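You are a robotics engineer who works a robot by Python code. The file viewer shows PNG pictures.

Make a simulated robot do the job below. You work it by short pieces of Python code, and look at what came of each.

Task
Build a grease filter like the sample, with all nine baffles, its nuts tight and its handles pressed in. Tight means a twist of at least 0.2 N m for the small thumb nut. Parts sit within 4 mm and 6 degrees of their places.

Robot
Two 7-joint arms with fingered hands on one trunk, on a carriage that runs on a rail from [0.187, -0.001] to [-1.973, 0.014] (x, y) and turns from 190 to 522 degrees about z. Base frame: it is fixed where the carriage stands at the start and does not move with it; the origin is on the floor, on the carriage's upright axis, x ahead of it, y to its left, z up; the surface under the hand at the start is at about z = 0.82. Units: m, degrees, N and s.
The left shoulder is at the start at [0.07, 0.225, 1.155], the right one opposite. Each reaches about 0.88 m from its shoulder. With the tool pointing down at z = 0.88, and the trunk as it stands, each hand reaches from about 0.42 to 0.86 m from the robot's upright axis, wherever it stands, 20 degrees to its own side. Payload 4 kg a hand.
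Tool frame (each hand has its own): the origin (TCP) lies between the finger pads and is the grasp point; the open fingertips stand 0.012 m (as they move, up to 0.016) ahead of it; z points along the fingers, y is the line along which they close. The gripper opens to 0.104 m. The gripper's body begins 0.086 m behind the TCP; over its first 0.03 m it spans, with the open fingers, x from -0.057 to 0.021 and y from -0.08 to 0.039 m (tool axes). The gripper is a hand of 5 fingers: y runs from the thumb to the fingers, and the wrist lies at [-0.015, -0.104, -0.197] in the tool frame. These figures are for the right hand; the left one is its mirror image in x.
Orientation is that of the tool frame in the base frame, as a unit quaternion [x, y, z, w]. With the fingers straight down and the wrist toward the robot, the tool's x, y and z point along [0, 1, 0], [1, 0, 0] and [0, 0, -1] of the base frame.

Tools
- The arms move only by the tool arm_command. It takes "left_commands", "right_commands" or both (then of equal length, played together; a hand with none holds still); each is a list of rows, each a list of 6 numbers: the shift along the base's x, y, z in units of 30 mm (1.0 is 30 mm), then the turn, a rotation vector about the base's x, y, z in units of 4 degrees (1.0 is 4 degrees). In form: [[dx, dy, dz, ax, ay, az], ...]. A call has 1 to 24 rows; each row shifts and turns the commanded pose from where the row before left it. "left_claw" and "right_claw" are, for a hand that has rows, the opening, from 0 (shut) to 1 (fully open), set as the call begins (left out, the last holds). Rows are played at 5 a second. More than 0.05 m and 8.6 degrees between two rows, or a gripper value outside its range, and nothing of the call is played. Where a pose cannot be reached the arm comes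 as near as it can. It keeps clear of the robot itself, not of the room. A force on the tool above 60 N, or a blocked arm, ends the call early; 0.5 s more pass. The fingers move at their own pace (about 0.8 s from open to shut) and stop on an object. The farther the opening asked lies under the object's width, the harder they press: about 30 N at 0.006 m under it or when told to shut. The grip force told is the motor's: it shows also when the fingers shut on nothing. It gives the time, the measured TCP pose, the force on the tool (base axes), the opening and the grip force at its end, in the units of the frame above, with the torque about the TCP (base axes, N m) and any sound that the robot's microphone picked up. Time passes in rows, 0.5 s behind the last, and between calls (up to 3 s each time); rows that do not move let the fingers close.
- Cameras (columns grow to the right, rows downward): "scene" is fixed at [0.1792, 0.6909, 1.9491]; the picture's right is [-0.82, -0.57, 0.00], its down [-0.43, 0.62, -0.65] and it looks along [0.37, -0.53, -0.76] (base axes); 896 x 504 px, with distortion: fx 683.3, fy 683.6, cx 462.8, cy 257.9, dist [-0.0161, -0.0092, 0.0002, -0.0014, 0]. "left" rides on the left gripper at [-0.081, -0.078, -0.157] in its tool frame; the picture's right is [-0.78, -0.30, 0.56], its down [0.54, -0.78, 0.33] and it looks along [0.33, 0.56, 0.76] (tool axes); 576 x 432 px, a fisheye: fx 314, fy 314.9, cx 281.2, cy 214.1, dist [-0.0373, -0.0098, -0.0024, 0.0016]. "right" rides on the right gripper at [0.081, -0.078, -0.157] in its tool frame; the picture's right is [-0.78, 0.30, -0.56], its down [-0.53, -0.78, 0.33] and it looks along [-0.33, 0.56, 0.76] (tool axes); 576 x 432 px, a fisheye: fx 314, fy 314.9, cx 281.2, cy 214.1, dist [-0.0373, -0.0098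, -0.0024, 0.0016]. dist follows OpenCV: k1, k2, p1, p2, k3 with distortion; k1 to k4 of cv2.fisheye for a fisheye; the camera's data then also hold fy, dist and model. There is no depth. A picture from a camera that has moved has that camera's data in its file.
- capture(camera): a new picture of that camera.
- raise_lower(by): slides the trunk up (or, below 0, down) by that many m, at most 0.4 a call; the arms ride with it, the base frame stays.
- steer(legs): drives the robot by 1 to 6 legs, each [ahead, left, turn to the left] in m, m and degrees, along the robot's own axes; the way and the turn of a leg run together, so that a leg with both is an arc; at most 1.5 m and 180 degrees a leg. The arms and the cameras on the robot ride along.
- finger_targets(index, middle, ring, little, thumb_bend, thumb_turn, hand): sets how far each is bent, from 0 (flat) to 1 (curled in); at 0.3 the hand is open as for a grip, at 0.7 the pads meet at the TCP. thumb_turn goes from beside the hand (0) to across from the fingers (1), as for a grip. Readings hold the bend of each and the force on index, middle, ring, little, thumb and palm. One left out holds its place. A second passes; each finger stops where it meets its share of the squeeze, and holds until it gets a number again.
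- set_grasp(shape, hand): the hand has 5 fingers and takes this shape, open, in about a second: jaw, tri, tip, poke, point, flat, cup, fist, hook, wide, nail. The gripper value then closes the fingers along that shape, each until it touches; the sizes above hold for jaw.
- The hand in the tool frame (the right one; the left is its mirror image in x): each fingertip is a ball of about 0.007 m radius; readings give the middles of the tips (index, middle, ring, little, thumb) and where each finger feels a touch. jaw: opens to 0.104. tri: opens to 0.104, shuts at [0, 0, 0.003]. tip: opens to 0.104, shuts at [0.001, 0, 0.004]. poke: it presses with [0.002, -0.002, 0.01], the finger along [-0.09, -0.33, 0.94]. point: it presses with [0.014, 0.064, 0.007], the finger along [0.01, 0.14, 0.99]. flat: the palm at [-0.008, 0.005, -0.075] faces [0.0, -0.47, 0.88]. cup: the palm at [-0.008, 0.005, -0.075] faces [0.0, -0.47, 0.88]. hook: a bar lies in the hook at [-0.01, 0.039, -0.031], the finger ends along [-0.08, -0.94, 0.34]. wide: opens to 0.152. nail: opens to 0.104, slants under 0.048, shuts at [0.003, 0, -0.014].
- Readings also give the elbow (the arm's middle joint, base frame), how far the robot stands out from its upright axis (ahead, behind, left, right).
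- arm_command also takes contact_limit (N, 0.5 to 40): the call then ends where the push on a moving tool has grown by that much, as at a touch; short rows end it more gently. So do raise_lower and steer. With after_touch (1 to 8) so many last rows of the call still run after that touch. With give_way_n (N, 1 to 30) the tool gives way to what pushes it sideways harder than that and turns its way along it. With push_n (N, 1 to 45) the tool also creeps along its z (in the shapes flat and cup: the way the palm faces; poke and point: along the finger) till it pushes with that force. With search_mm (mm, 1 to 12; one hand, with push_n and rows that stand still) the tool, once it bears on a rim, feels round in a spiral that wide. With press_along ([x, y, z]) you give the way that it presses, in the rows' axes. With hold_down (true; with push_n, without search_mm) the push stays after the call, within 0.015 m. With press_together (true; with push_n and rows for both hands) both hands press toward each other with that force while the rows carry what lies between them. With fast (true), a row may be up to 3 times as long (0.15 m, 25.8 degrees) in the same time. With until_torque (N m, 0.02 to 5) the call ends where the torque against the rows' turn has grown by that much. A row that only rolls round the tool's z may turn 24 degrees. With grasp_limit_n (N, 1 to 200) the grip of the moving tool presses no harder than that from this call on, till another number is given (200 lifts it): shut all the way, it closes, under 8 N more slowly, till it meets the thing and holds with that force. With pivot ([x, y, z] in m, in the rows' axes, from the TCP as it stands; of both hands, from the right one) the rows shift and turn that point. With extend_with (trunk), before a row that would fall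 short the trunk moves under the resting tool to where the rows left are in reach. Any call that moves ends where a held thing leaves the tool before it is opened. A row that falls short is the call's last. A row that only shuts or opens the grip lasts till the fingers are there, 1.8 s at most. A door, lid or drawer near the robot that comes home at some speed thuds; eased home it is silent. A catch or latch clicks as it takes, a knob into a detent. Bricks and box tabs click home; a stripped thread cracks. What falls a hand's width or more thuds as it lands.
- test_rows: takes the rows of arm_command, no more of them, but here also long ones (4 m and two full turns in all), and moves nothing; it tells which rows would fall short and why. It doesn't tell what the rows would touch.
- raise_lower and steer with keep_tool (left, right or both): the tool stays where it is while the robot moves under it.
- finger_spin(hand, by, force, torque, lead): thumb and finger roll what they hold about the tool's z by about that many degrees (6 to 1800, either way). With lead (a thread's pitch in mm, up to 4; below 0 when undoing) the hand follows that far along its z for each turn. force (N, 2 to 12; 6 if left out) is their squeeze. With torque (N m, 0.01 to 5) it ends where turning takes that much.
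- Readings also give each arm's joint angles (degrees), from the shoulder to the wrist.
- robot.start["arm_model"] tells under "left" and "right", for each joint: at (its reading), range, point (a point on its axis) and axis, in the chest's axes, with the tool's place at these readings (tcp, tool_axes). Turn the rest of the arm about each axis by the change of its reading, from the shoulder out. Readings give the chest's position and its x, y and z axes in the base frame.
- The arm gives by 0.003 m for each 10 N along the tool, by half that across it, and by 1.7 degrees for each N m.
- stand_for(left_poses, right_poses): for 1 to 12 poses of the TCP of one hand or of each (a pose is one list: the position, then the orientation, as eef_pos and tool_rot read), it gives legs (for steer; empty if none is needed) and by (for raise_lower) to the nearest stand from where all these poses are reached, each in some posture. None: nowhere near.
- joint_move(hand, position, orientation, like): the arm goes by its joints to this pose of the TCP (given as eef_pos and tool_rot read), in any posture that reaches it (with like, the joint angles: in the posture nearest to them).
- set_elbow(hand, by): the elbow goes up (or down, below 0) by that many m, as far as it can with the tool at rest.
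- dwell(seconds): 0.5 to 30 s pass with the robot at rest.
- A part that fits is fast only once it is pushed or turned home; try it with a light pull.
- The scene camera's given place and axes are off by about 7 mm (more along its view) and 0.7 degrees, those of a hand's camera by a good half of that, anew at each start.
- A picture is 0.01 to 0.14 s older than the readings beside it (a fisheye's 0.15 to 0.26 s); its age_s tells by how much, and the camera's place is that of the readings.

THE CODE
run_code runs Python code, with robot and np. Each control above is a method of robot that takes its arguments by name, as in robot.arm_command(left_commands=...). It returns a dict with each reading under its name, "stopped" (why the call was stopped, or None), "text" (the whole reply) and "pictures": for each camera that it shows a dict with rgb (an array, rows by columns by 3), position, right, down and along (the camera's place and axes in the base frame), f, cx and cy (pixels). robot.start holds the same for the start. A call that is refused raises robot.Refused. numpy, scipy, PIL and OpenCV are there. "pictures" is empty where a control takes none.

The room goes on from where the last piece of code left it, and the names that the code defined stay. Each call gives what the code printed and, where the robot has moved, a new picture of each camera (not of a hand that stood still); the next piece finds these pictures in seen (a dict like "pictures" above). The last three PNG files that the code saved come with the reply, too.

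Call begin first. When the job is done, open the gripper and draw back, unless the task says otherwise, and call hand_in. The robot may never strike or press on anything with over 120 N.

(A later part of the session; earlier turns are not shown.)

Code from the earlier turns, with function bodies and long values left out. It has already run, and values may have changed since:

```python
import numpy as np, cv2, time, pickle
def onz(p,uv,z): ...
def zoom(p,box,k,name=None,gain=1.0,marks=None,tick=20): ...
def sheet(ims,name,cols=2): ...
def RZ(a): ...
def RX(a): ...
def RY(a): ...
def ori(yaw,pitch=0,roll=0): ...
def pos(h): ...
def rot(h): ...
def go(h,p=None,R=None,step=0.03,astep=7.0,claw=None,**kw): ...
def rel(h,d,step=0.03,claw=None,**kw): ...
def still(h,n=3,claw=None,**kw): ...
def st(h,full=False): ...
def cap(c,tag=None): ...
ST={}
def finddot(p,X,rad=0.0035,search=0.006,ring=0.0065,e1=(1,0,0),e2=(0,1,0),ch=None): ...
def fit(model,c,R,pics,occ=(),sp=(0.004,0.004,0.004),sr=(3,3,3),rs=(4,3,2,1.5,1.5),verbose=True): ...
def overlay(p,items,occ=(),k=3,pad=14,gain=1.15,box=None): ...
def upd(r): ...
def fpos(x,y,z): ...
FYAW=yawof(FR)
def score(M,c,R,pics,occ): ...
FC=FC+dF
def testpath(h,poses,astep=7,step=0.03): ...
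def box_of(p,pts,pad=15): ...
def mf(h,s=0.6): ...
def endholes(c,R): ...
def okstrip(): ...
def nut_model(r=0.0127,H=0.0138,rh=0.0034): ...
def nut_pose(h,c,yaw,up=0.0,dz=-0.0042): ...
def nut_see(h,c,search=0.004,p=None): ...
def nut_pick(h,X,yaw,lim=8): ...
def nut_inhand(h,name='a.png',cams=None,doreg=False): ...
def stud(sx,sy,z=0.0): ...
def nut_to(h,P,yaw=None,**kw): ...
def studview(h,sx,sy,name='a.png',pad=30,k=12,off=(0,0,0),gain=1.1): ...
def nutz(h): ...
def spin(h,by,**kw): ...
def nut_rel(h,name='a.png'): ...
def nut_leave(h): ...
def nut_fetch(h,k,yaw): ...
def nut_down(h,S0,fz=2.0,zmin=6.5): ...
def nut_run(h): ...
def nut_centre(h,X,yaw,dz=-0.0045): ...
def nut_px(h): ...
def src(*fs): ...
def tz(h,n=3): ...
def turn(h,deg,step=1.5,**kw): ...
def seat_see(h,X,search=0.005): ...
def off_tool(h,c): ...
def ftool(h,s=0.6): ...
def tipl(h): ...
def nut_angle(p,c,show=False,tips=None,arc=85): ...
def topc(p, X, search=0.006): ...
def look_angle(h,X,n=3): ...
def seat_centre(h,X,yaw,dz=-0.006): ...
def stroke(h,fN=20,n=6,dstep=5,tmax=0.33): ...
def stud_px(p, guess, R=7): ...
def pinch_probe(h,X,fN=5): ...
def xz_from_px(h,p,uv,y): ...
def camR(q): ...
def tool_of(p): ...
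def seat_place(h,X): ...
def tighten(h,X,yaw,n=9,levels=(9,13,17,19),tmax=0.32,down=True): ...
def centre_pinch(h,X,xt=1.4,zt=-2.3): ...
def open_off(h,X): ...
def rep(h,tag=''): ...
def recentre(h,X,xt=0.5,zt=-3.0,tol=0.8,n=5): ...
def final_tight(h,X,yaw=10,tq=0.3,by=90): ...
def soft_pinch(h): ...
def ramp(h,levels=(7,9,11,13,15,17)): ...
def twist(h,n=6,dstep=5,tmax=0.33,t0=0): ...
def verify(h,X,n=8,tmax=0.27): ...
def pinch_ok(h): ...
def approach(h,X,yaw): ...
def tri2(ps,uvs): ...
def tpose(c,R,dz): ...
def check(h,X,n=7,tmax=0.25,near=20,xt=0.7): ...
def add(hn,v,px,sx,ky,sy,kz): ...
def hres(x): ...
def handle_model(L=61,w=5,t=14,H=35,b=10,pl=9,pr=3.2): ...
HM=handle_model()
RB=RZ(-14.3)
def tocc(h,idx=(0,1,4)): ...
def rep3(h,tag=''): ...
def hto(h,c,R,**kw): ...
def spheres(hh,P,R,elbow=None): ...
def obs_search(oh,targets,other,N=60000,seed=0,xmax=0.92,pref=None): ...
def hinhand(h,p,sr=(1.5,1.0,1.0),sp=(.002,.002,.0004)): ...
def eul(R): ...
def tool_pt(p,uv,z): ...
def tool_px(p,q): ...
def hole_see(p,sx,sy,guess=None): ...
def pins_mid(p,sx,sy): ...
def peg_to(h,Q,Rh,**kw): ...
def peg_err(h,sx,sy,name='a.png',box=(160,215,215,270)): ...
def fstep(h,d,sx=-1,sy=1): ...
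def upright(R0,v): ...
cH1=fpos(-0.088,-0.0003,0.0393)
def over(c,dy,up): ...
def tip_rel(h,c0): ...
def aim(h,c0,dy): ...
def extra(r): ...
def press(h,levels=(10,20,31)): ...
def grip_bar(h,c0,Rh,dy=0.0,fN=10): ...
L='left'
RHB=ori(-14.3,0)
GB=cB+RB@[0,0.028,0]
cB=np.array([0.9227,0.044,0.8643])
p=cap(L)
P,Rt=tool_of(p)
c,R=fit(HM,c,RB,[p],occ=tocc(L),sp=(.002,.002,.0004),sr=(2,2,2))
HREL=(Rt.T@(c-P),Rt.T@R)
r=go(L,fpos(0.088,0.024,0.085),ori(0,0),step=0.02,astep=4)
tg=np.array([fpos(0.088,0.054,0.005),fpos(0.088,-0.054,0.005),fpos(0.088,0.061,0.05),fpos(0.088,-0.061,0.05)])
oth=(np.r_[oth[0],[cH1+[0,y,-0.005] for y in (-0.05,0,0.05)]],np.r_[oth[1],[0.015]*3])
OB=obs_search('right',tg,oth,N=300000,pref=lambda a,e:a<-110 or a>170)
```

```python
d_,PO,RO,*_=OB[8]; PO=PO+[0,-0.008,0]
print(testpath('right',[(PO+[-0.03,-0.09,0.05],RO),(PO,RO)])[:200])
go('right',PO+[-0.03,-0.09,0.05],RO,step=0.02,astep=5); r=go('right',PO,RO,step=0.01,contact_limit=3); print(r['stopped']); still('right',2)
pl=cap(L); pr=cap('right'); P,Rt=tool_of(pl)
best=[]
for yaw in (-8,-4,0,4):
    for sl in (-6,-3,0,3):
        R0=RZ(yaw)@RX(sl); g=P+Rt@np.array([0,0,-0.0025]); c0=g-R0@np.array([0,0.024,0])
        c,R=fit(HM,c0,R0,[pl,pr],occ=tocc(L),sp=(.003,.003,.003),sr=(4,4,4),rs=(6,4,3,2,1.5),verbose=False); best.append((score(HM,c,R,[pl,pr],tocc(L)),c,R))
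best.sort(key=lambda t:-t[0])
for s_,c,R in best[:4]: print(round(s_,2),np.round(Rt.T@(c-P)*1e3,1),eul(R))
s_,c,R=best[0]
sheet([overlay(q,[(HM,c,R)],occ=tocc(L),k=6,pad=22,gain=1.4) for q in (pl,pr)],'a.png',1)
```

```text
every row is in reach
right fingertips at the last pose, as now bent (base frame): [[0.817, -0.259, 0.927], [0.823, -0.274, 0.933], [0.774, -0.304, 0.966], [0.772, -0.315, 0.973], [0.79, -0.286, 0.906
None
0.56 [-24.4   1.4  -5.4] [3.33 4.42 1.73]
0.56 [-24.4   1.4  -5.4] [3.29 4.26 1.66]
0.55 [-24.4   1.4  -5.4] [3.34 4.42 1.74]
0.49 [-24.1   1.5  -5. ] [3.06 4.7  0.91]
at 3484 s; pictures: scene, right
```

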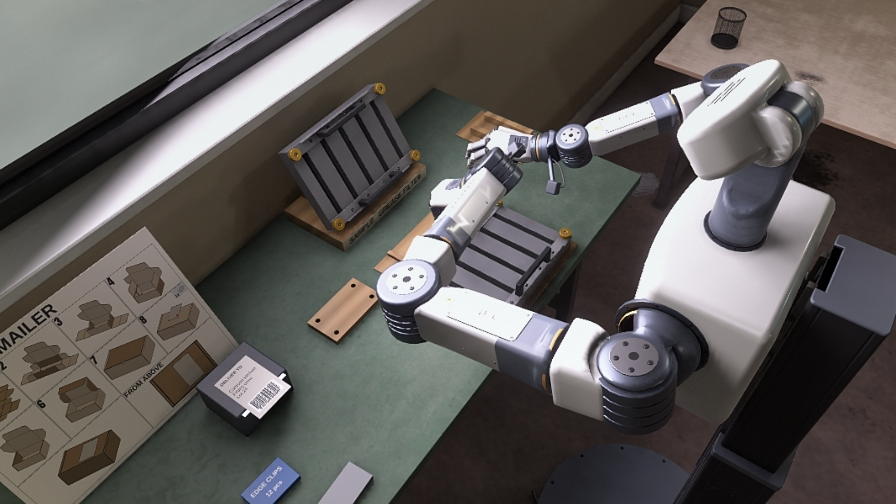

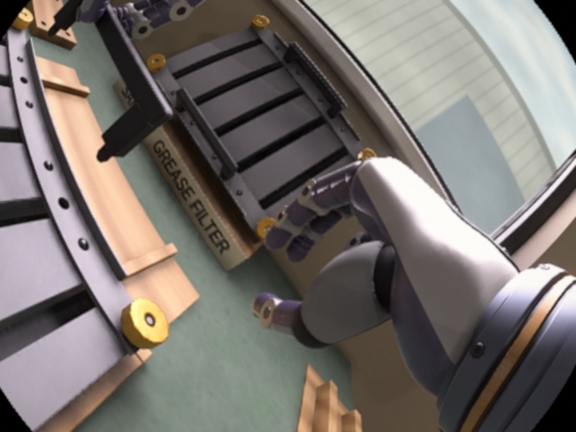

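```python
cp=np.array(pr['position']); Rz=RZ(16)
PO2=cp+Rz@(PO-cp)+[0,0,0.004]; RO2=Rz@RO
C,Rr=spheres('right',PO2,RO2); print(np.round(PO2,3),(np.linalg.norm(C[:,None]-oth[0][None],axis=2)-Rr[:,None]-oth[1][None]).min(),(C[:,2]-Rr).min())
r=go('right',PO2,RO2,step=0.008,astep=3,contact_limit=3); still('right',2)
def hfit2(c,R,sr=(3,3,3),name='a.png',k=6):
    pl=cap(L); pr=cap('right'); P,Rt=tool_of(pl)
    c,R=fit(HM,c,R,[pl,pr],occ=tocc(L),sp=(.002,.002,.002),sr=sr,rs=(4,3,2,1.5,1.5),verbose=False)
    print('score %.2f'%score(HM,c,R,[pl,pr],tocc(L)),'in tool',np.round(Rt.T@(c-P)*1e3,1),'zyx',eul(R))
    if name: sheet([overlay(q,[(HM,c,R)],occ=tocc(L),k=k,pad=16,gain=1.4) for q in (pl,pr)],name,2)
    return c,R,pl,pr
c,R,pl,pr=hfit2(c,R,k=5)
```

```text
[ 0.806 -0.223  0.925] 0.052174848516943095 0.9033904937801277
score 0.54 in tool [-23.6   1.   -5.3] zyx [3.44 5.11 1.57]
at 3487 s; pictures: scene, right, a.png
```

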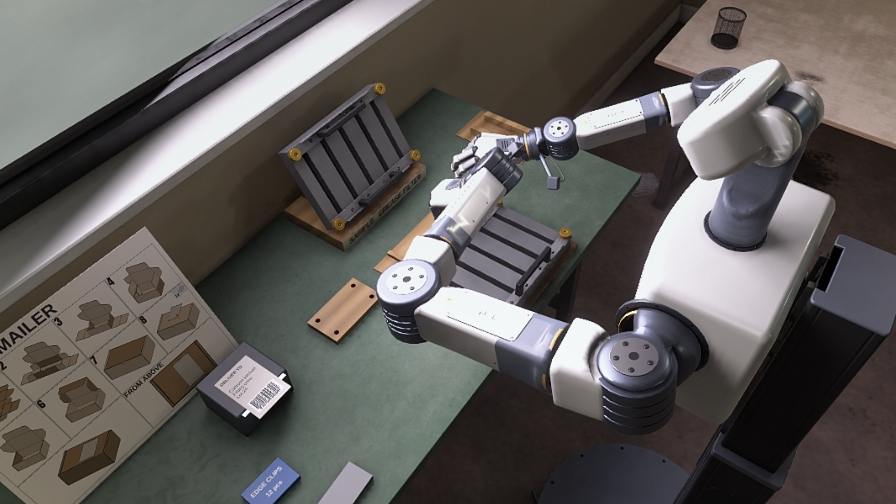

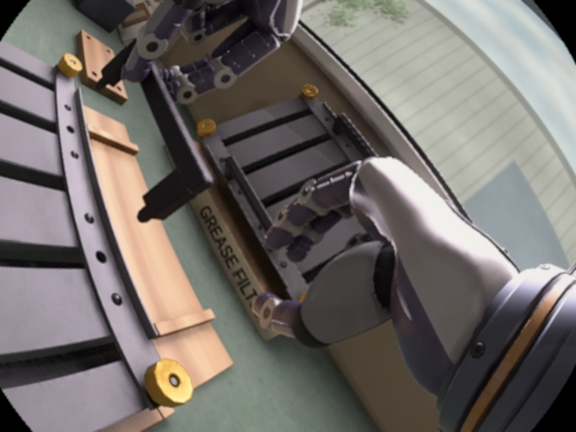

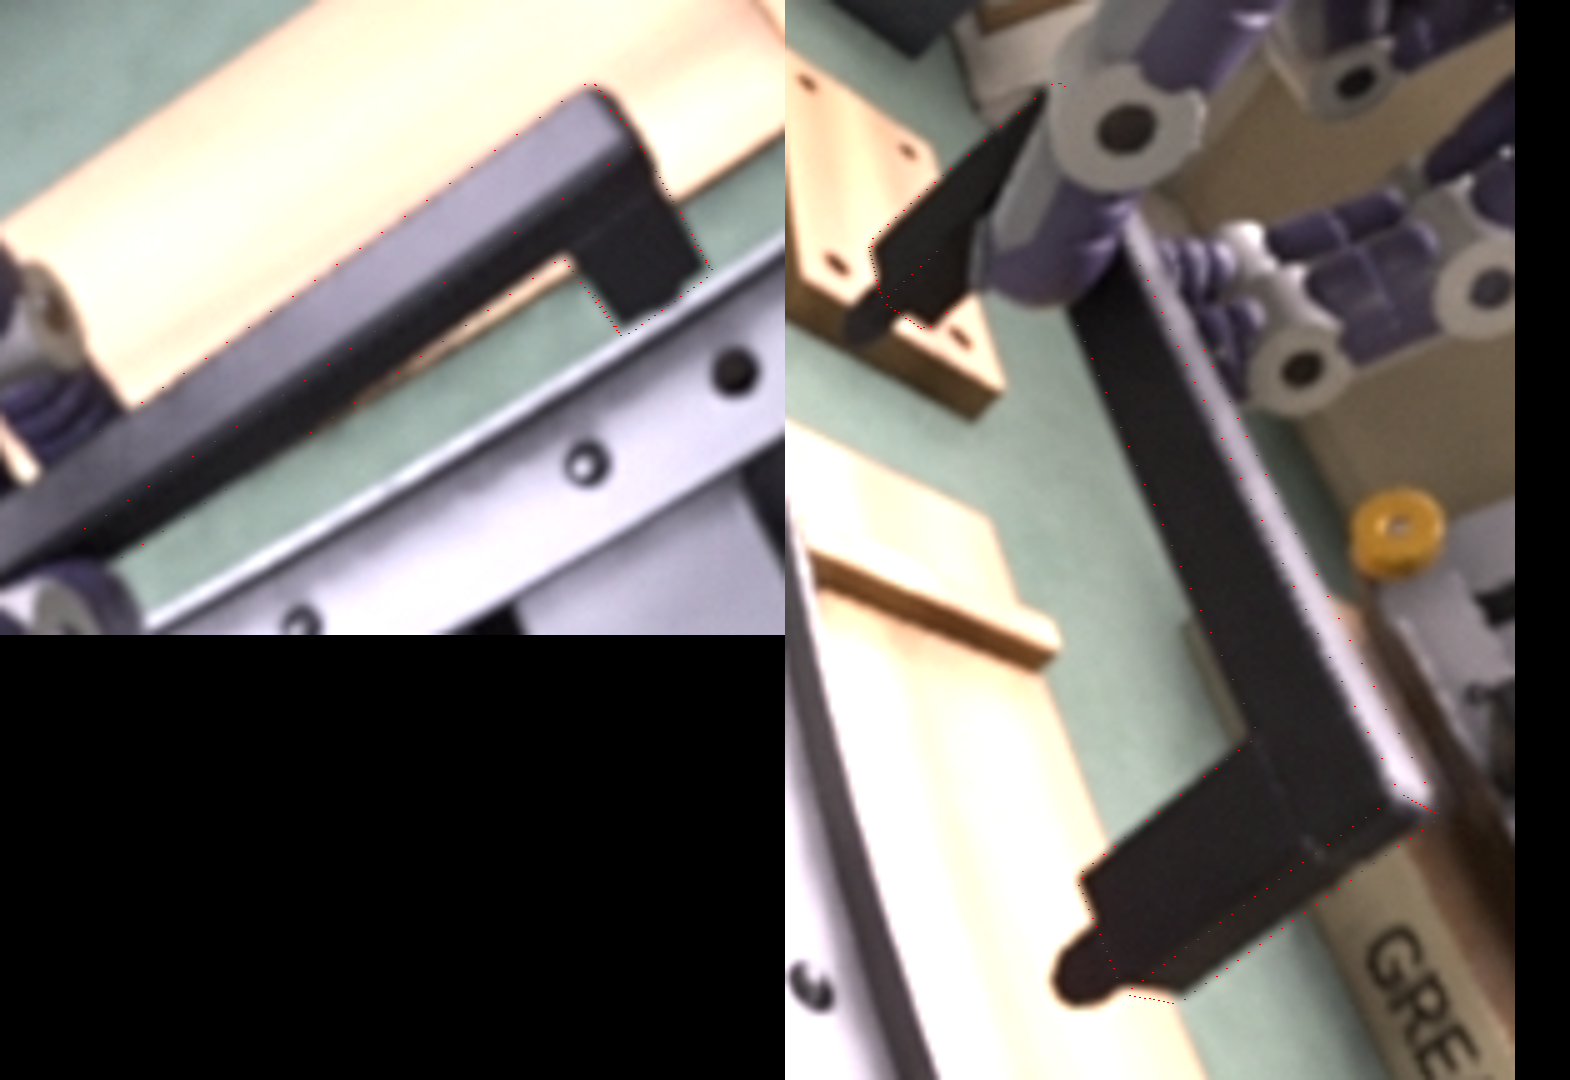

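```python
P,Rt=tool_of(pl); HREL=(Rt.T@(c-P),Rt.T@R)
Hm,s1=hole_see(pl,1,-1); Hp,s2=hole_see(pl,1,1); print(Hm,s1,Hp,s2,np.linalg.norm(Hp-Hm),np.degrees(np.arctan2(-(Hp-Hm)[0],(Hp-Hm)[1])))
PM=Hm-pins_mid(pl,1,-1); print('PM',PM*1e3)
print('right sees',hole_see(pr,1,-1),hole_see(pr,1,1))
RG=RZ(FYAW)@RX(1.0); PGm=np.array([0,-0.054,-0.044]); PGp=np.array([0,0.054,-0.044])
cG=Hm+[0,0,0.010]-RG@PGm
r=hto(L,cG+[0,0,0.012],RG,step=0.006,astep=2,contact_limit=2); r=hto(L,cG,RG,step=0.004,contact_limit=2); print(r['stopped']); still(L,2)
def pegs(name='a.png'):
    global HREL
    P,Rt=pos(L),rot(L); c,R,pl,pr=hfit2(P+Rt@HREL[0],Rt@HREL[1],sr=(1.5,1.5,1.5),name=None)
    P,Rt=tool_of(pl); HREL=(Rt.T@(c-P),Rt.T@R)
    Hm=pins_mid(pl,1,-1)+PM; Hp=Hm+RZ(FYAW)@[0,0.108,0]; em=c+R@PGm-Hm; ep=c+R@PGp-Hp
    print('  -y peg',np.round(em*1e3,1),'+y peg',np.round(ep*1e3,1))
    if name:
        ims=[zoom(q,box_of(q,[Q+[0,0,0.005]],pad=22),12,gain=1.3,marks=[Q,c+R@G],tick=10) for q,Q,G in ((pl,Hm,PGm),(pr,Hm,PGm),(pr,Hp,PGp))]; sheet(ims,name,3)
    return em,ep,c,R
em,ep,c,R=pegs(); rep3(L)
```

```text
[ 0.74369924 -0.17209589  0.85456561] 0.9275069832801819 [ 0.74486499 -0.06391108  0.85456561] 0.9463521242141724 0.10819109421952859 -0.6173690864939504
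PM [-0.09999629 -0.0001116   0.        ]
right sees (array([ 0.74369531, -0.17049298,  0.85456561]), 0.9607276320457458) (array([ 0.74483987, -0.0614884 ,  0.85456561]), 0.9431630373001099)
None
score 0.54 in tool [-24.1   1.7  -4.1] zyx [-0.52 -1.55  1.55]
  -y peg [ 3.6 -0.8  8.5] +y peg [ 3.7 -0.9 11.5]
 w 0.0098 tips [-7.9 10.8  3.7] [ 8.9 10.4  2.9] [  0.1 -11.5   2.2] ff 5.0 5.9 10.6 F [ 0.   0.2 -0.4] T [-0.02, -0.01, -0.02]
at 3491 s; pictures: scene, left, a.png
```

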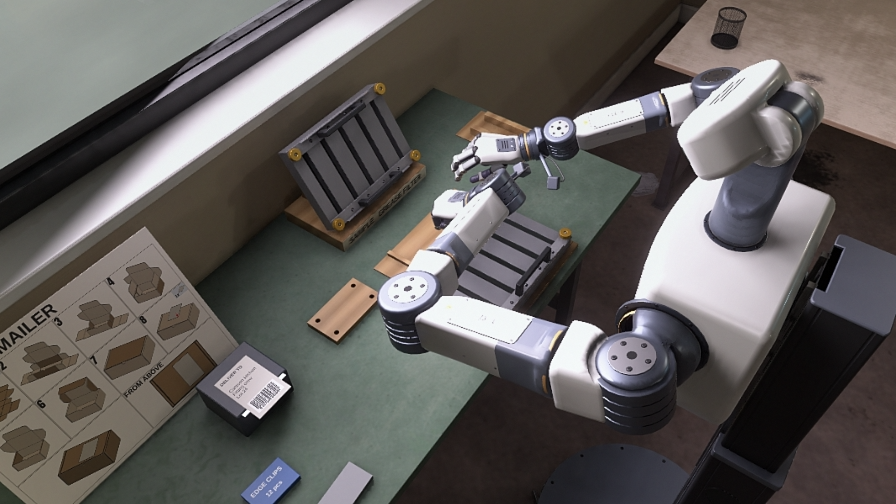

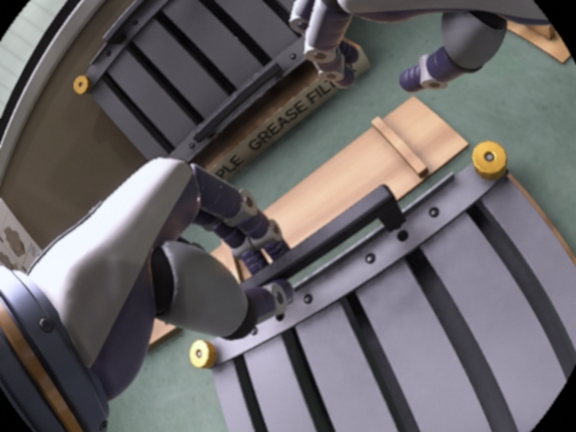

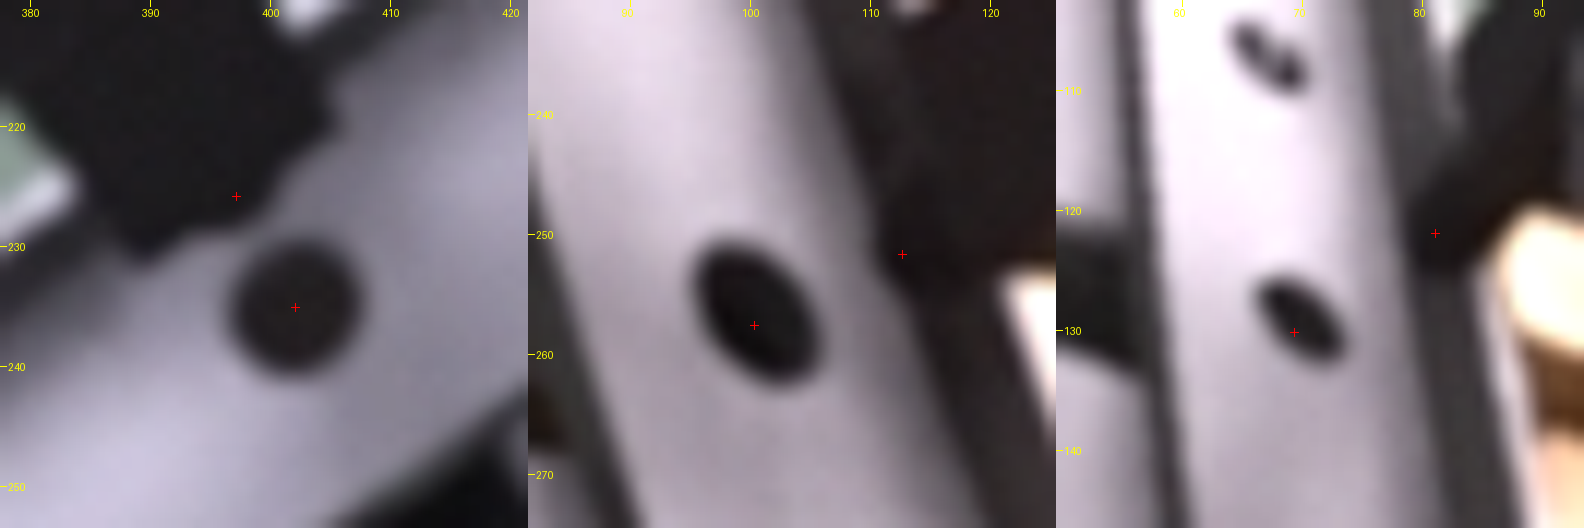

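```python
for zt in (0.006,0.0035,0.0025):
    e=(em+ep)/2
    r=rel(L,[-e[0]*0.8,-e[1]*0.8,(zt-em[2])],step=0.0015,contact_limit=2); still(L,2)
    em,ep,c,R=pegs()
rep3(L)
```

```text
score 0.39 in tool [-23.1   0.3  -6.2] zyx [-1.97  0.87 -0.92]
Traceback (most recent call last):
  File "code364", line 4, in <module>
    em,ep,c,R=pegs()
              ~~~~^^
  File "code363", line 12, in pegs
    Hm=pins_mid(pl,1,-1)+PM; Hp=Hm+RZ(FYAW)@[0,0.108,0]; em=c+R@PGm-Hm; ep=c+R@PGp-Hp
       ~~~~~~~~^^^^^^^^^
  File "code348", line 7, in pins_mid
    uv,s,_=finddot(p,fpos(sx*0.088,sy*yy,0.0043),rad=0.0037,search=0.003,ring=0.006); out.append(onz(p,uv,z))
                                                                                                 ~~~^^^^^^^^
ValueError: cannot reshape array of size 1 into shape (2)
at 3492 s; pictures: scene, left
```

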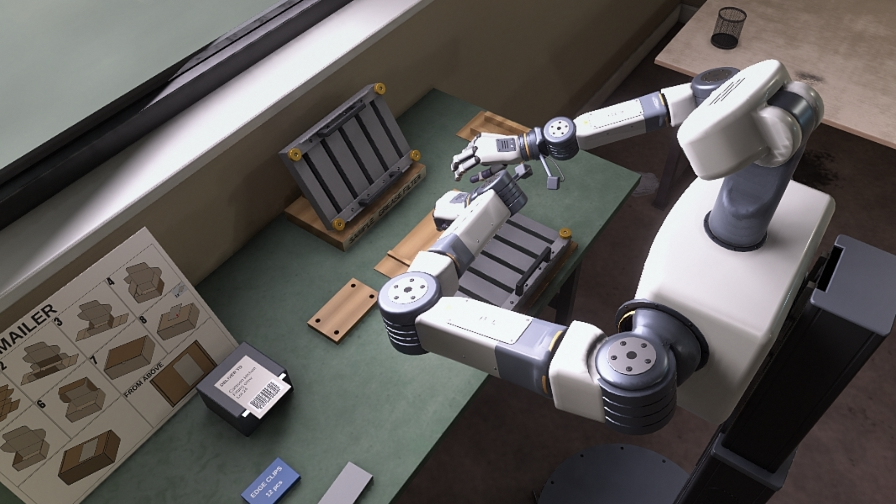

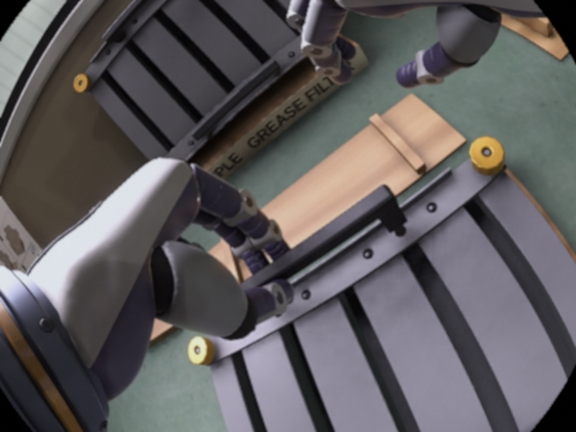

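```python
def regstrip(p,sx,ys,search=0.005):
    z=FC[2]+0.0043; E=[]
    for y in ys:
        Q=fpos(sx*0.088,y,0.0043); uv,s,_=finddot(p,Q,rad=0.0038,search=search,ring=0.006)
        if uv is not None and s>0.6: E.append(onz(p,uv,z)-Q)
    E=np.array(E); e=np.median(E,0); p['position']=np.array(p['position'])-e
    return np.round(e[:2]*1e3,1),np.round((E-e)[:,:2]*1e3,1).tolist()
ROFF=None
def pegs(name='a.png',c0=None,R0=None,rys=(-0.054,0.054)):
    global ROFF
    pl=cap(L); pr=cap('right'); a=regstrip(pl,1,(-0.081,-0.027,0.027)); b=regstrip(pr,1,rys); print('  reg',a,b)
    P,Rt=tool_of(pl); best=[]
    for dz in (-0.0012,0,0.0012):
        for dr in (-1.2,0,1.2):
            c,R=fit(HM,P+Rt@HREL[0]+[0,0,dz],RY(dr)@Rt@HREL[1],[pl,pr],occ=tocc(L),sp=(.002,.002,.002),sr=(1.5,1.5,1.5),rs=(3,2,1.5,1.5),verbose=False); best.append((score(HM,c,R,[pl,pr],tocc(L)),c,R))
    s_,c,R=max(best,key=lambda t:t[0]); Hm=fpos(0.088,-0.054,0.0043); Hp=fpos(0.088,0.054,0.0043); em=c+R@PGm-Hm; ep=c+R@PGp-Hp
    print('  score %.2f'%s_,'in tool',np.round(Rt.T@(c-P)*1e3,1),eul(R),' -y peg',np.round(em*1e3,1),'+y peg',np.round(ep*1e3,1))
    if name:
        ims=[zoom(q,box_of(q,[Q+[0,0,0.005]],pad=22),12,gain=1.5,marks=[Q,c+R@G],tick=10) for q,Q,G in ((pl,Hm,PGm),(pr,Hm,PGm),(pr,Hp,PGp))]
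        ims+=[overlay(q,[(HM,c,R)],occ=tocc(L),k=3,pad=10,gain=1.5) for q in (pl,pr)]; sheet(ims,name,3)
    return em,ep,c,R
HREL=(np.array([-0.024,0.0014,-0.005]),ori(0,0).T@RZ(3.3)@RY(4.4)@RX(1.6))
em,ep,c,R=pegs(); rep3(L)
```

```text
reg (array([ 0.4, -3. ]), [[-0.2, -0.0], [0.0, 0.0], [0.0, 0.0]]) (array([1.1, 0.5]), [[-0.3, -0.3], [0.3, 0.3]])
  score 0.10 in tool [-24.3   1.   -3.9] [ 87.2   -4.19 174.88]  -y peg [-58.6  52.4  90.1] +y peg [ 48.  -61.5  99.7]
 w 0.0096 tips [-7.9 10.8  3.7] [ 8.7 11.1  2.9] [  0.1 -11.5   2.2] ff 4.7 5.6 10.3 F [-0.2  0.2 -0.3] T [0.02, 0.01, -0.02]
at 3493 s; pictures: scene, a.png
```

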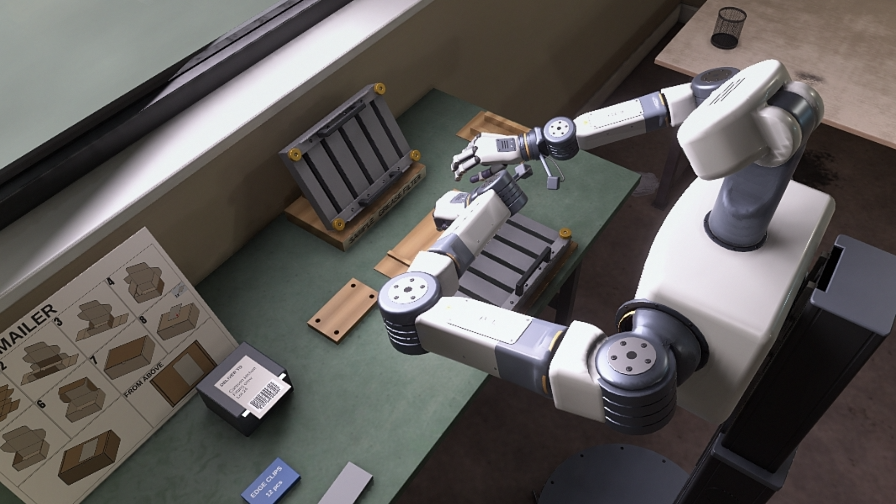

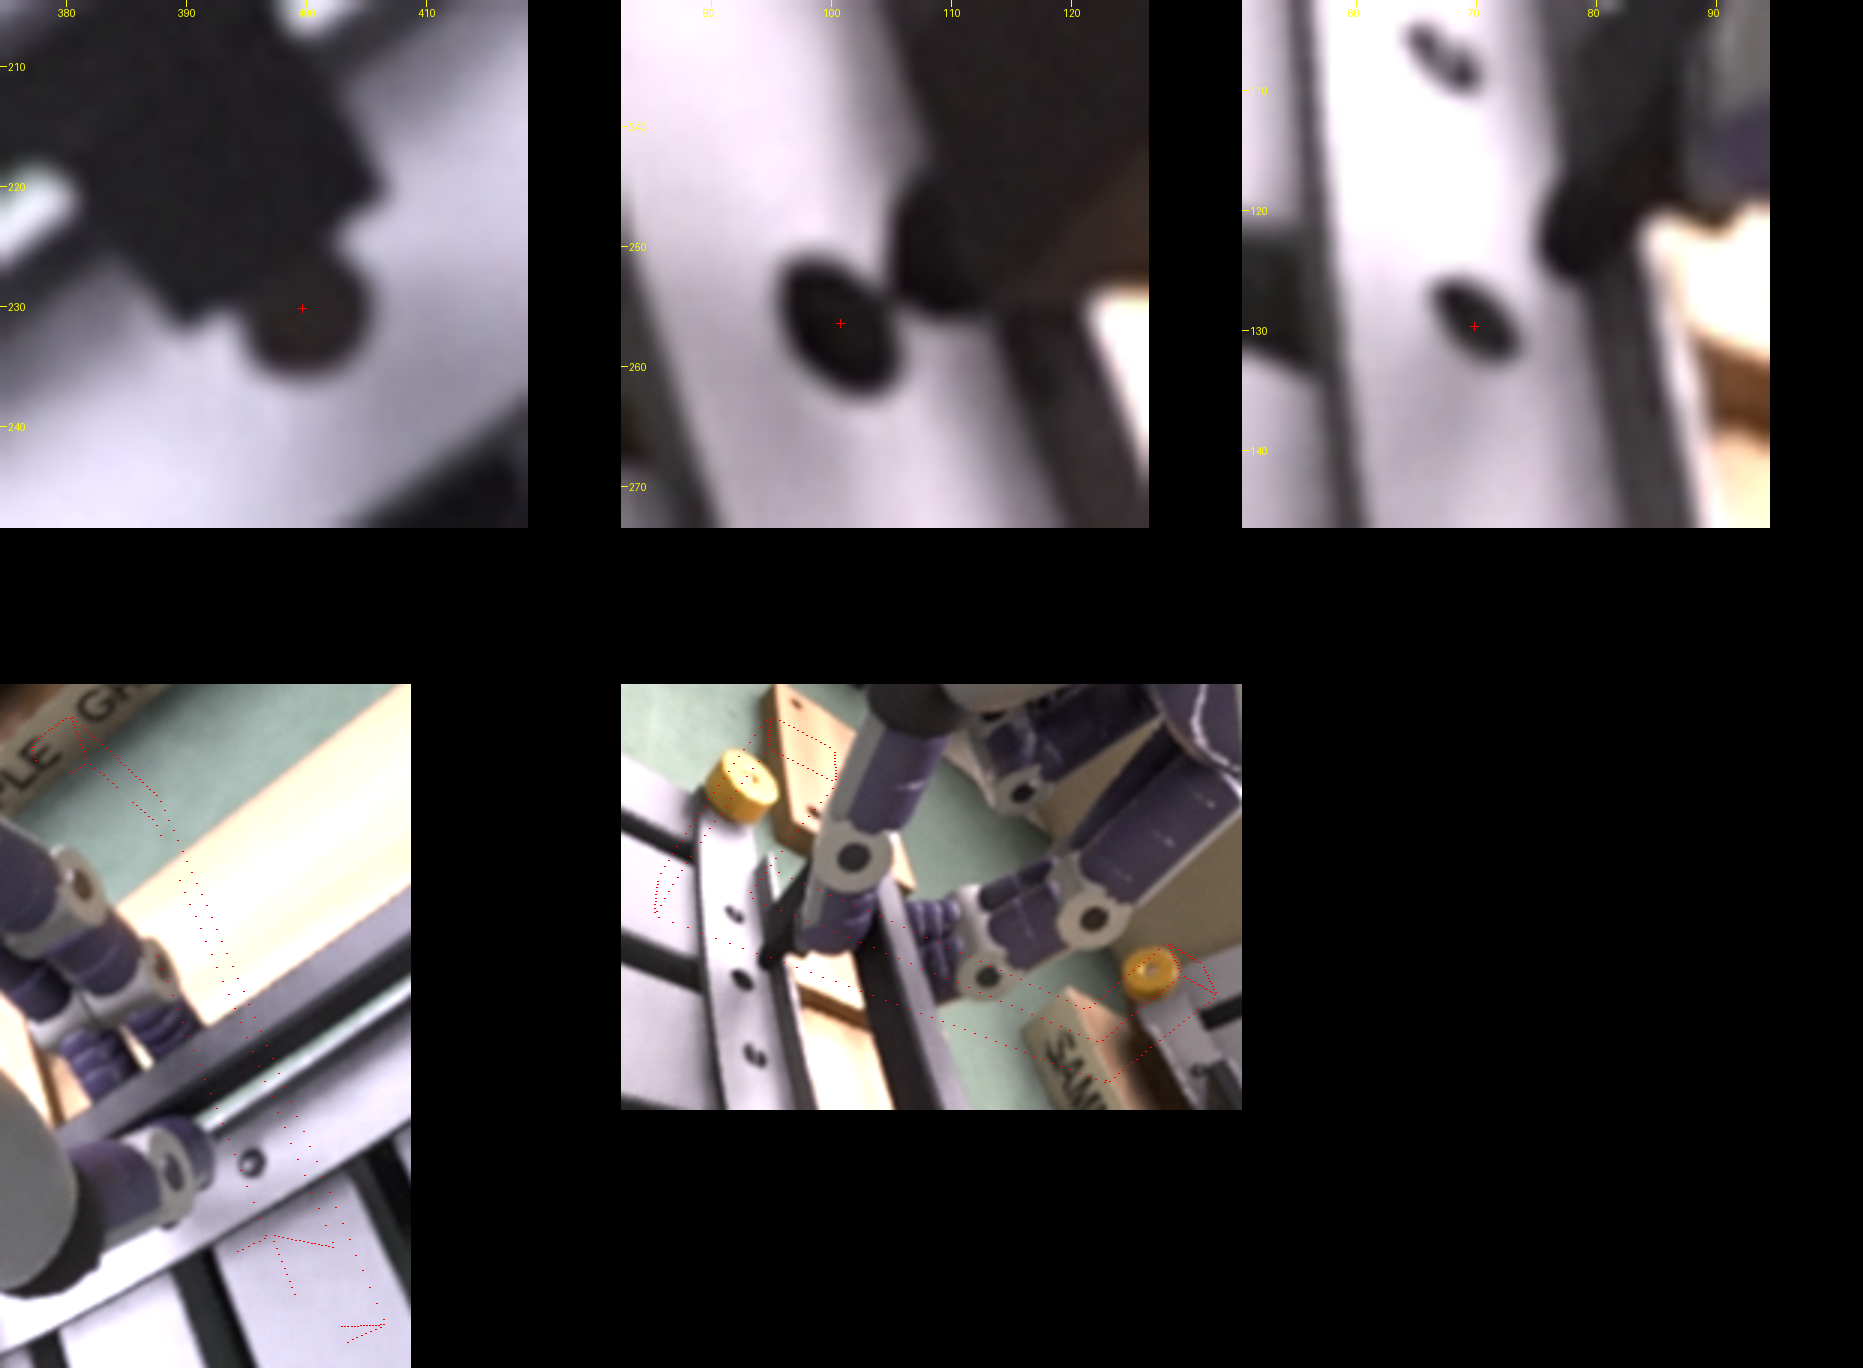

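```python
print(np.round(HREL[1],2)); print(np.round(ori(0,0),2)); print(np.round(rot(L),2)); print(np.round(tool_of(cap(L))[1],2)); print(np.round(RZ(3.3)@RY(4.4)@RX(1.6),2))
```

```text
[[ 1.    0.01  0.08]
 [-0.02  1.    0.02]
 [-0.08 -0.02  1.  ]]
[[ 1.   -0.07  0.  ]
 [ 0.07  1.   -0.05]
 [ 0.    0.05  1.  ]]
[[ 0.07  0.99  0.08]
 [ 1.   -0.07 -0.01]
 [-0.    0.08 -1.  ]]
[[ 0.07  0.99  0.09]
 [ 1.   -0.07 -0.01]
 [-0.    0.09 -1.  ]]
[[ 1.   -0.06  0.08]
 [ 0.06  1.   -0.02]
 [-0.08  0.03  1.  ]]
at 3493 s; pictures: none, as the robot has not moved
```

```python
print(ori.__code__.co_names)
R0=np.array([[0,1,0],[1,0,0],[0,0,-1.]]); print(np.round(ori(0,0),2), np.round(ori(75,-62),2))
HREL=(np.array([-0.024,0.0014,-0.005]),ori(0,0).T@RZ(3.3)@RY(4.4)@RX(1.6))
em,ep,c,R=pegs(); rep3(L)
```

```text
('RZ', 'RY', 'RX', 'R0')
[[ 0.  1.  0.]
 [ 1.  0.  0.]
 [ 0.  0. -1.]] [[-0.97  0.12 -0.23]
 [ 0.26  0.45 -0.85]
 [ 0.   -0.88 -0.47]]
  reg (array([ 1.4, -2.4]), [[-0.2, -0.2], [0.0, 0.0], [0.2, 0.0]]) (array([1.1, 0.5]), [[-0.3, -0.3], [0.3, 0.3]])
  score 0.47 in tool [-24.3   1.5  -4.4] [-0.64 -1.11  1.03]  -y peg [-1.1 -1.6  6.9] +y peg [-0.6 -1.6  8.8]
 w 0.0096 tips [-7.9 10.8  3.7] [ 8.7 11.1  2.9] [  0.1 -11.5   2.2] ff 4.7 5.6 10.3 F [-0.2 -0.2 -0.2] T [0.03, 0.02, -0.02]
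at 3493 s; pictures: scene, a.png
```

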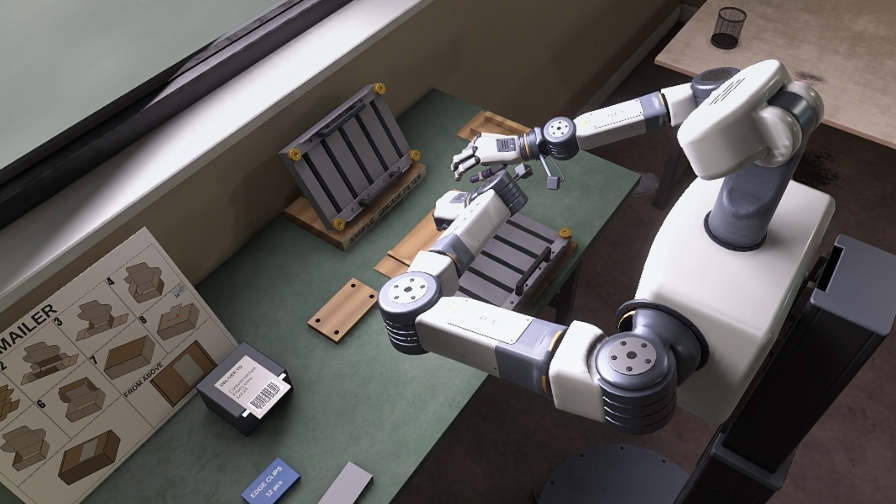

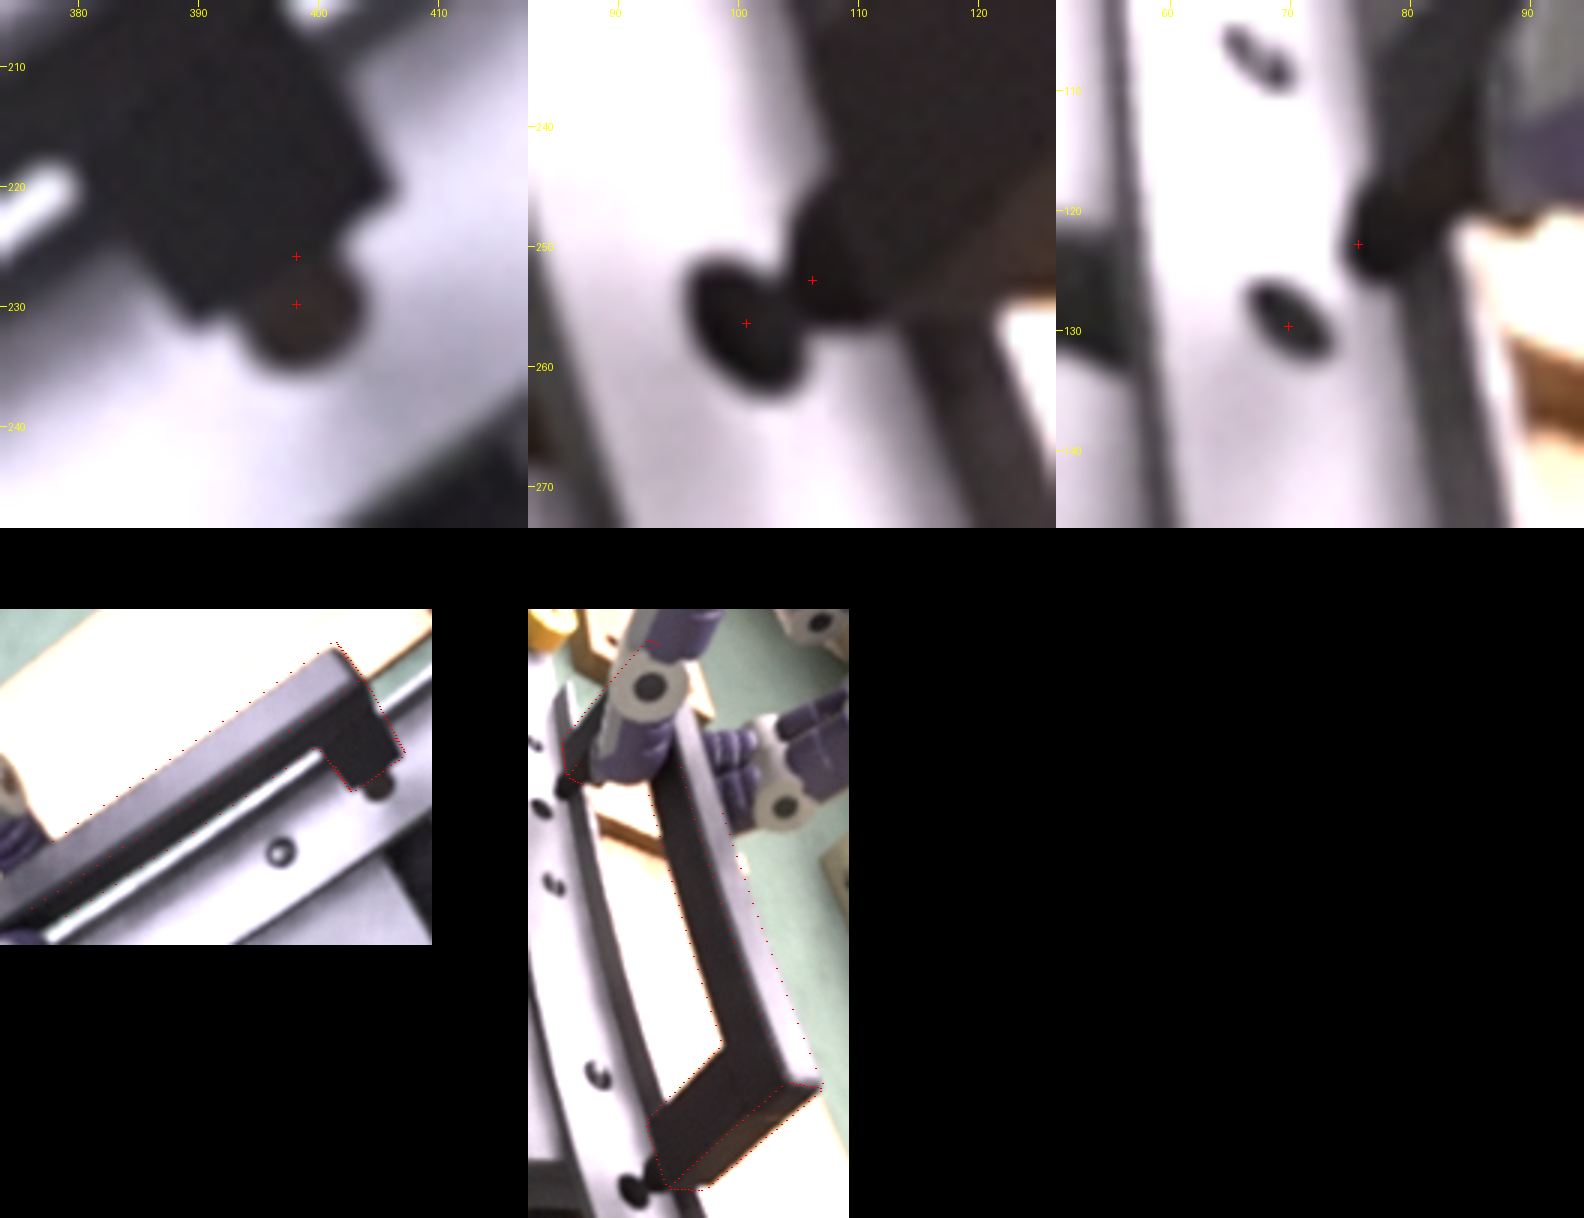

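```python
def pegs(name='a.png'):
    pl=cap(L); pr=cap('right'); a=regstrip(pl,1,(-0.081,-0.027,0.027)); pr['position']=np.array(pr['position'])-np.array([0.0011,0.0005,0])
    P,Rt=tool_of(pl); best=[]
    for dz in (-0.0012,0,0.0012):
        for dr in (-1.2,0,1.2):
            c,R=fit(HM,P+Rt@HREL[0]+[0,0,dz],RY(dr)@Rt@HREL[1],[pl,pr],occ=tocc(L),sp=(.002,.002,.002),sr=(1.5,1.5,1.5),rs=(3,2,1.5,1.5),verbose=False); best.append((score(HM,c,R,[pl,pr],tocc(L)),c,R))
    s_,c,R=max(best,key=lambda t:t[0]); Hm=fpos(0.088,-0.054,0.0043); Hp=fpos(0.088,0.054,0.0043); em=c+R@PGm-Hm; ep=c+R@PGp-Hp
    print('  score %.2f'%s_,'in tool',np.round(Rt.T@(c-P)*1e3,1),eul(R),' -y peg',np.round(em*1e3,1),'+y peg',np.round(ep*1e3,1))
    if name:
        ims=[zoom(q,box_of(q,[Q+[0,0,0.005]],pad=22),12,gain=1.5,marks=[Q,c+R@G],tick=10) for q,Q,G in ((pl,Hm,PGm),(pr,Hm,PGm),(pr,Hp,PGp))]; sheet(ims,name,3)
    return em,ep,c,R
for zt in (0.004,0.0025,0.0015):
    e=(em+ep)/2
    r=rel(L,[-e[0]*0.7,-e[1]*0.7,min(0,zt-em[2])],step=0.001,contact_limit=2); still(L,2)
    em,ep,c,R=pegs()
rep3(L)
```

```text
score 0.55 in tool [-24.3   1.2  -4.7] [-0.63 -1.36  1.25]  -y peg [-0.4 -0.   4.4] +y peg [-0.  -0.1  6.8]
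  score 0.55 in tool [-24.3   1.5  -4.7] [-0.69 -0.92  1.15]  -y peg [-0.4  0.1  1.8] +y peg [0.1 0.1 4. ]
  score 0.55 in tool [-24.4   1.6  -4.6] [-0.59 -1.    1.26]  -y peg [-0.1  0.3  1.8] +y peg [0.2 0.3 4.1]
 w 0.0096 tips [-7.9 10.8  3.7] [ 8.7 11.1  2.9] [  0.1 -11.5   2.2] ff 4.7 5.7 10.3 F [ 0.3 -0.2 -0.5] T [0.03, 0.02, -0.03]
at 3497 s; pictures: scene, left, a.png
```

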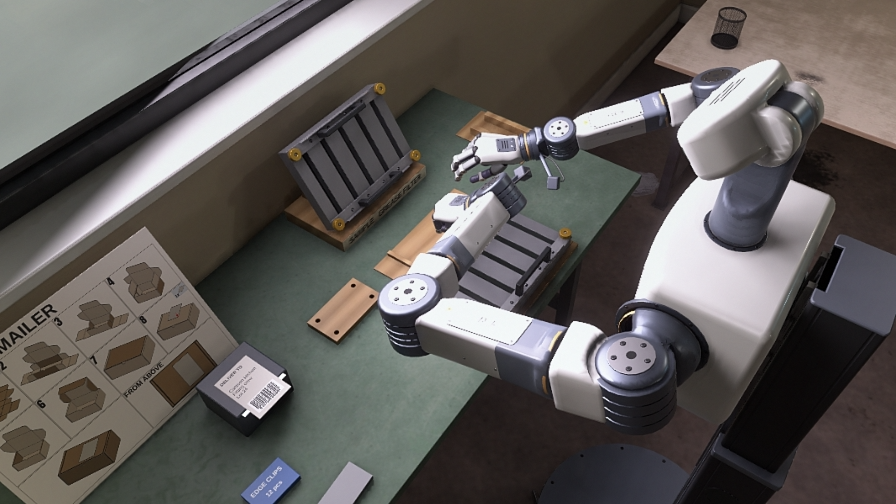

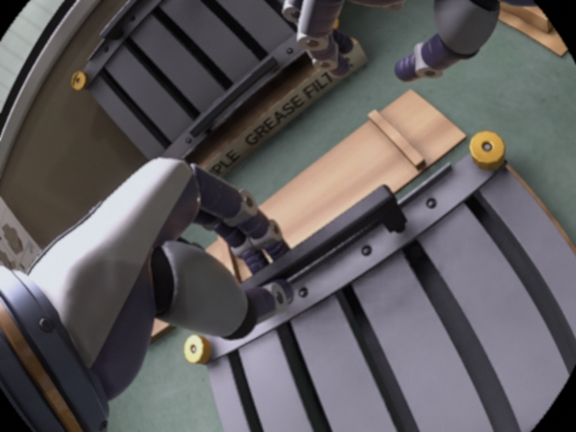

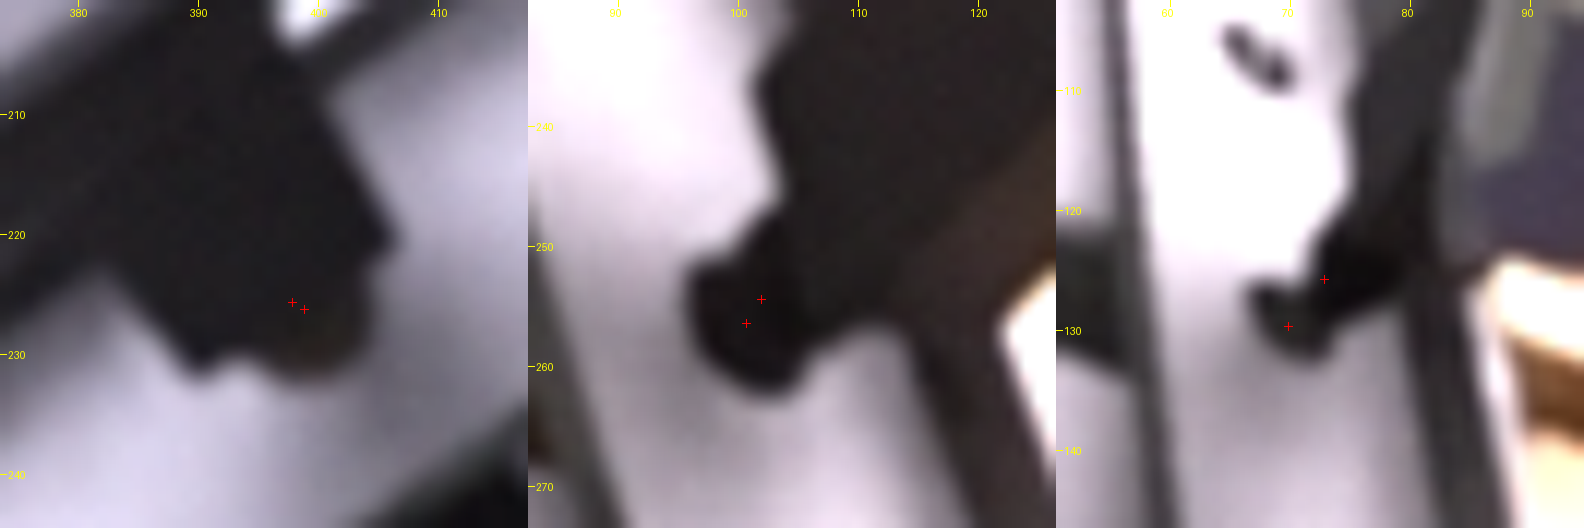

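```python
for i in range(14):
    e=(em+ep)/2; d=np.clip(-e[:2]*0.5,-0.0004,0.0004) if max(em[2],ep[2])>-0.001 else np.zeros(2)
    r=rel(L,[d[0],d[1],-0.001],step=0.0005); f=mf(L,0.6); em,ep,c,R=pegs(name=None); print('     F',np.round(f,1),extra(r)[:-1] if 'sound' in r['text'] else '')
    if f[2]>1.8: break
em,ep,c,R=pegs(); rep3(L)
```

```text
score 0.52 in tool [-24.3   1.4  -5.1] [-0.59 -0.86  1.28]  -y peg [-0.1  0.3  0.5] +y peg [0.2 0.3 3. ]
     F [0.4 0.3 0. ] 
  score 0.49 in tool [-24.1   2.1  -3.4] [-0.96 -0.7   1.9 ]  -y peg [-0.6  0.5 -0.8] +y peg [0.4 0.5 2.7]
     F [-0.1  0.2 -0.5] 
  score 0.53 in tool [-24.5   1.3  -4.5] [-1.12 -0.99  2.92]  -y peg [ 0.1  0.4 -3.6] +y peg [1.4 0.3 1.9]
     F [-0.1 -0.   0.2] 
  score 0.52 in tool [-24.4   1.8  -4.2] [-0.51 -0.94  2.9 ]  -y peg [ 0.  -0.  -4.6] +y peg [ 0.1 -0.2  0.9]
     F [ 0.3  0.5 -0.1] 
  score 0.52 in tool [-24.3   1.6  -4.4] [-0.39 -1.15  2.58]  -y peg [-0.  -0.1 -5.1] +y peg [-0.1 -0.2 -0.2]
     F [-0.1  0.3  0.3] 
  score 0.51 in tool [-24.5   2.2  -3.7] [-0.08  0.87  2.77]  -y peg [-0.2  0.4 -6.5] +y peg [-0.8  0.3 -1.3]
     F [-0.6  0.  -0.2] 
  score 0.52 in tool [-24.3   2.3  -3.7] [-0.12  1.22  2.04]  -y peg [-0.4  0.3 -6.3] +y peg [-0.8  0.2 -2.5]
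     F [-0.7 -0.2 -0. ] 
  score 0.53 in tool [-24.2   2.1  -4. ] [-0.05  0.55  2.29]  -y peg [-0.   0.6 -7.8] +y peg [-0.7  0.5 -3.5]
     F [-0.6 -0.6  0. ] 
  score 0.53 in tool [-24.2   2.2  -3.7] [-0.03  0.53  2.27]  -y peg [-0.2  0.5 -8.6] +y peg [-0.9  0.4 -4.3]
     F [-0.5 -0.4  0. ] 
  score 0.55 in tool [-24.1   2.   -4.4] [-0.17  0.48  1.45]  -y peg [-0.6 -0.1 -8.5] +y peg [-1.  -0.2 -5.7]
     F [-0.6  0.   0.3] 
  score 0.58 in tool [-23.9   1.6  -5.3] [-0.29  0.28  0.77]  -y peg [-0.7 -0.3 -8.4] +y peg [-0.9 -0.4 -7. ]
     F [0.2 0.6 0.5] 
  score 0.59 in tool [-23.9   2.3  -4.4] [-0.22  0.35  0.43]  -y peg [-0.6 -0.3 -8.6] +y peg [-1.  -0.3 -7.8]
     F [-0.1  0.8  0.9] 
  score 0.59 in tool [-23.9   2.3  -4.4] [-0.23  0.27  0.41]  -y peg [-0.7 -0.4 -8.6] +y peg [-1.  -0.4 -7.8]
     F [-0.   0.5  1.2] 
  score 0.57 in tool [-23.8   2.4  -4.7] [-0.11  0.92  0.45]  -y peg [-0.8  0.1 -8.6] +y peg [-1.3  0.1 -7.7]
     F [0.6 0.8 3.9] 
  score 0.57 in tool [-23.8   2.4  -4.7] [-0.13  0.84  0.45]  -y peg [-0.8  0.  -8.6] +y peg [-1.3  0.  -7.7]
 w 0.0087 tips [-8.3  9.9  2.9] [9.1 8.5 3.3] [ 0.  -9.5  2.2] ff 4.5 4.8 9.0 F [0.3 0.6 3.3] T [-0.02, 0.01, 0.01]
at 3517 s; pictures: scene, left, a.png
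```

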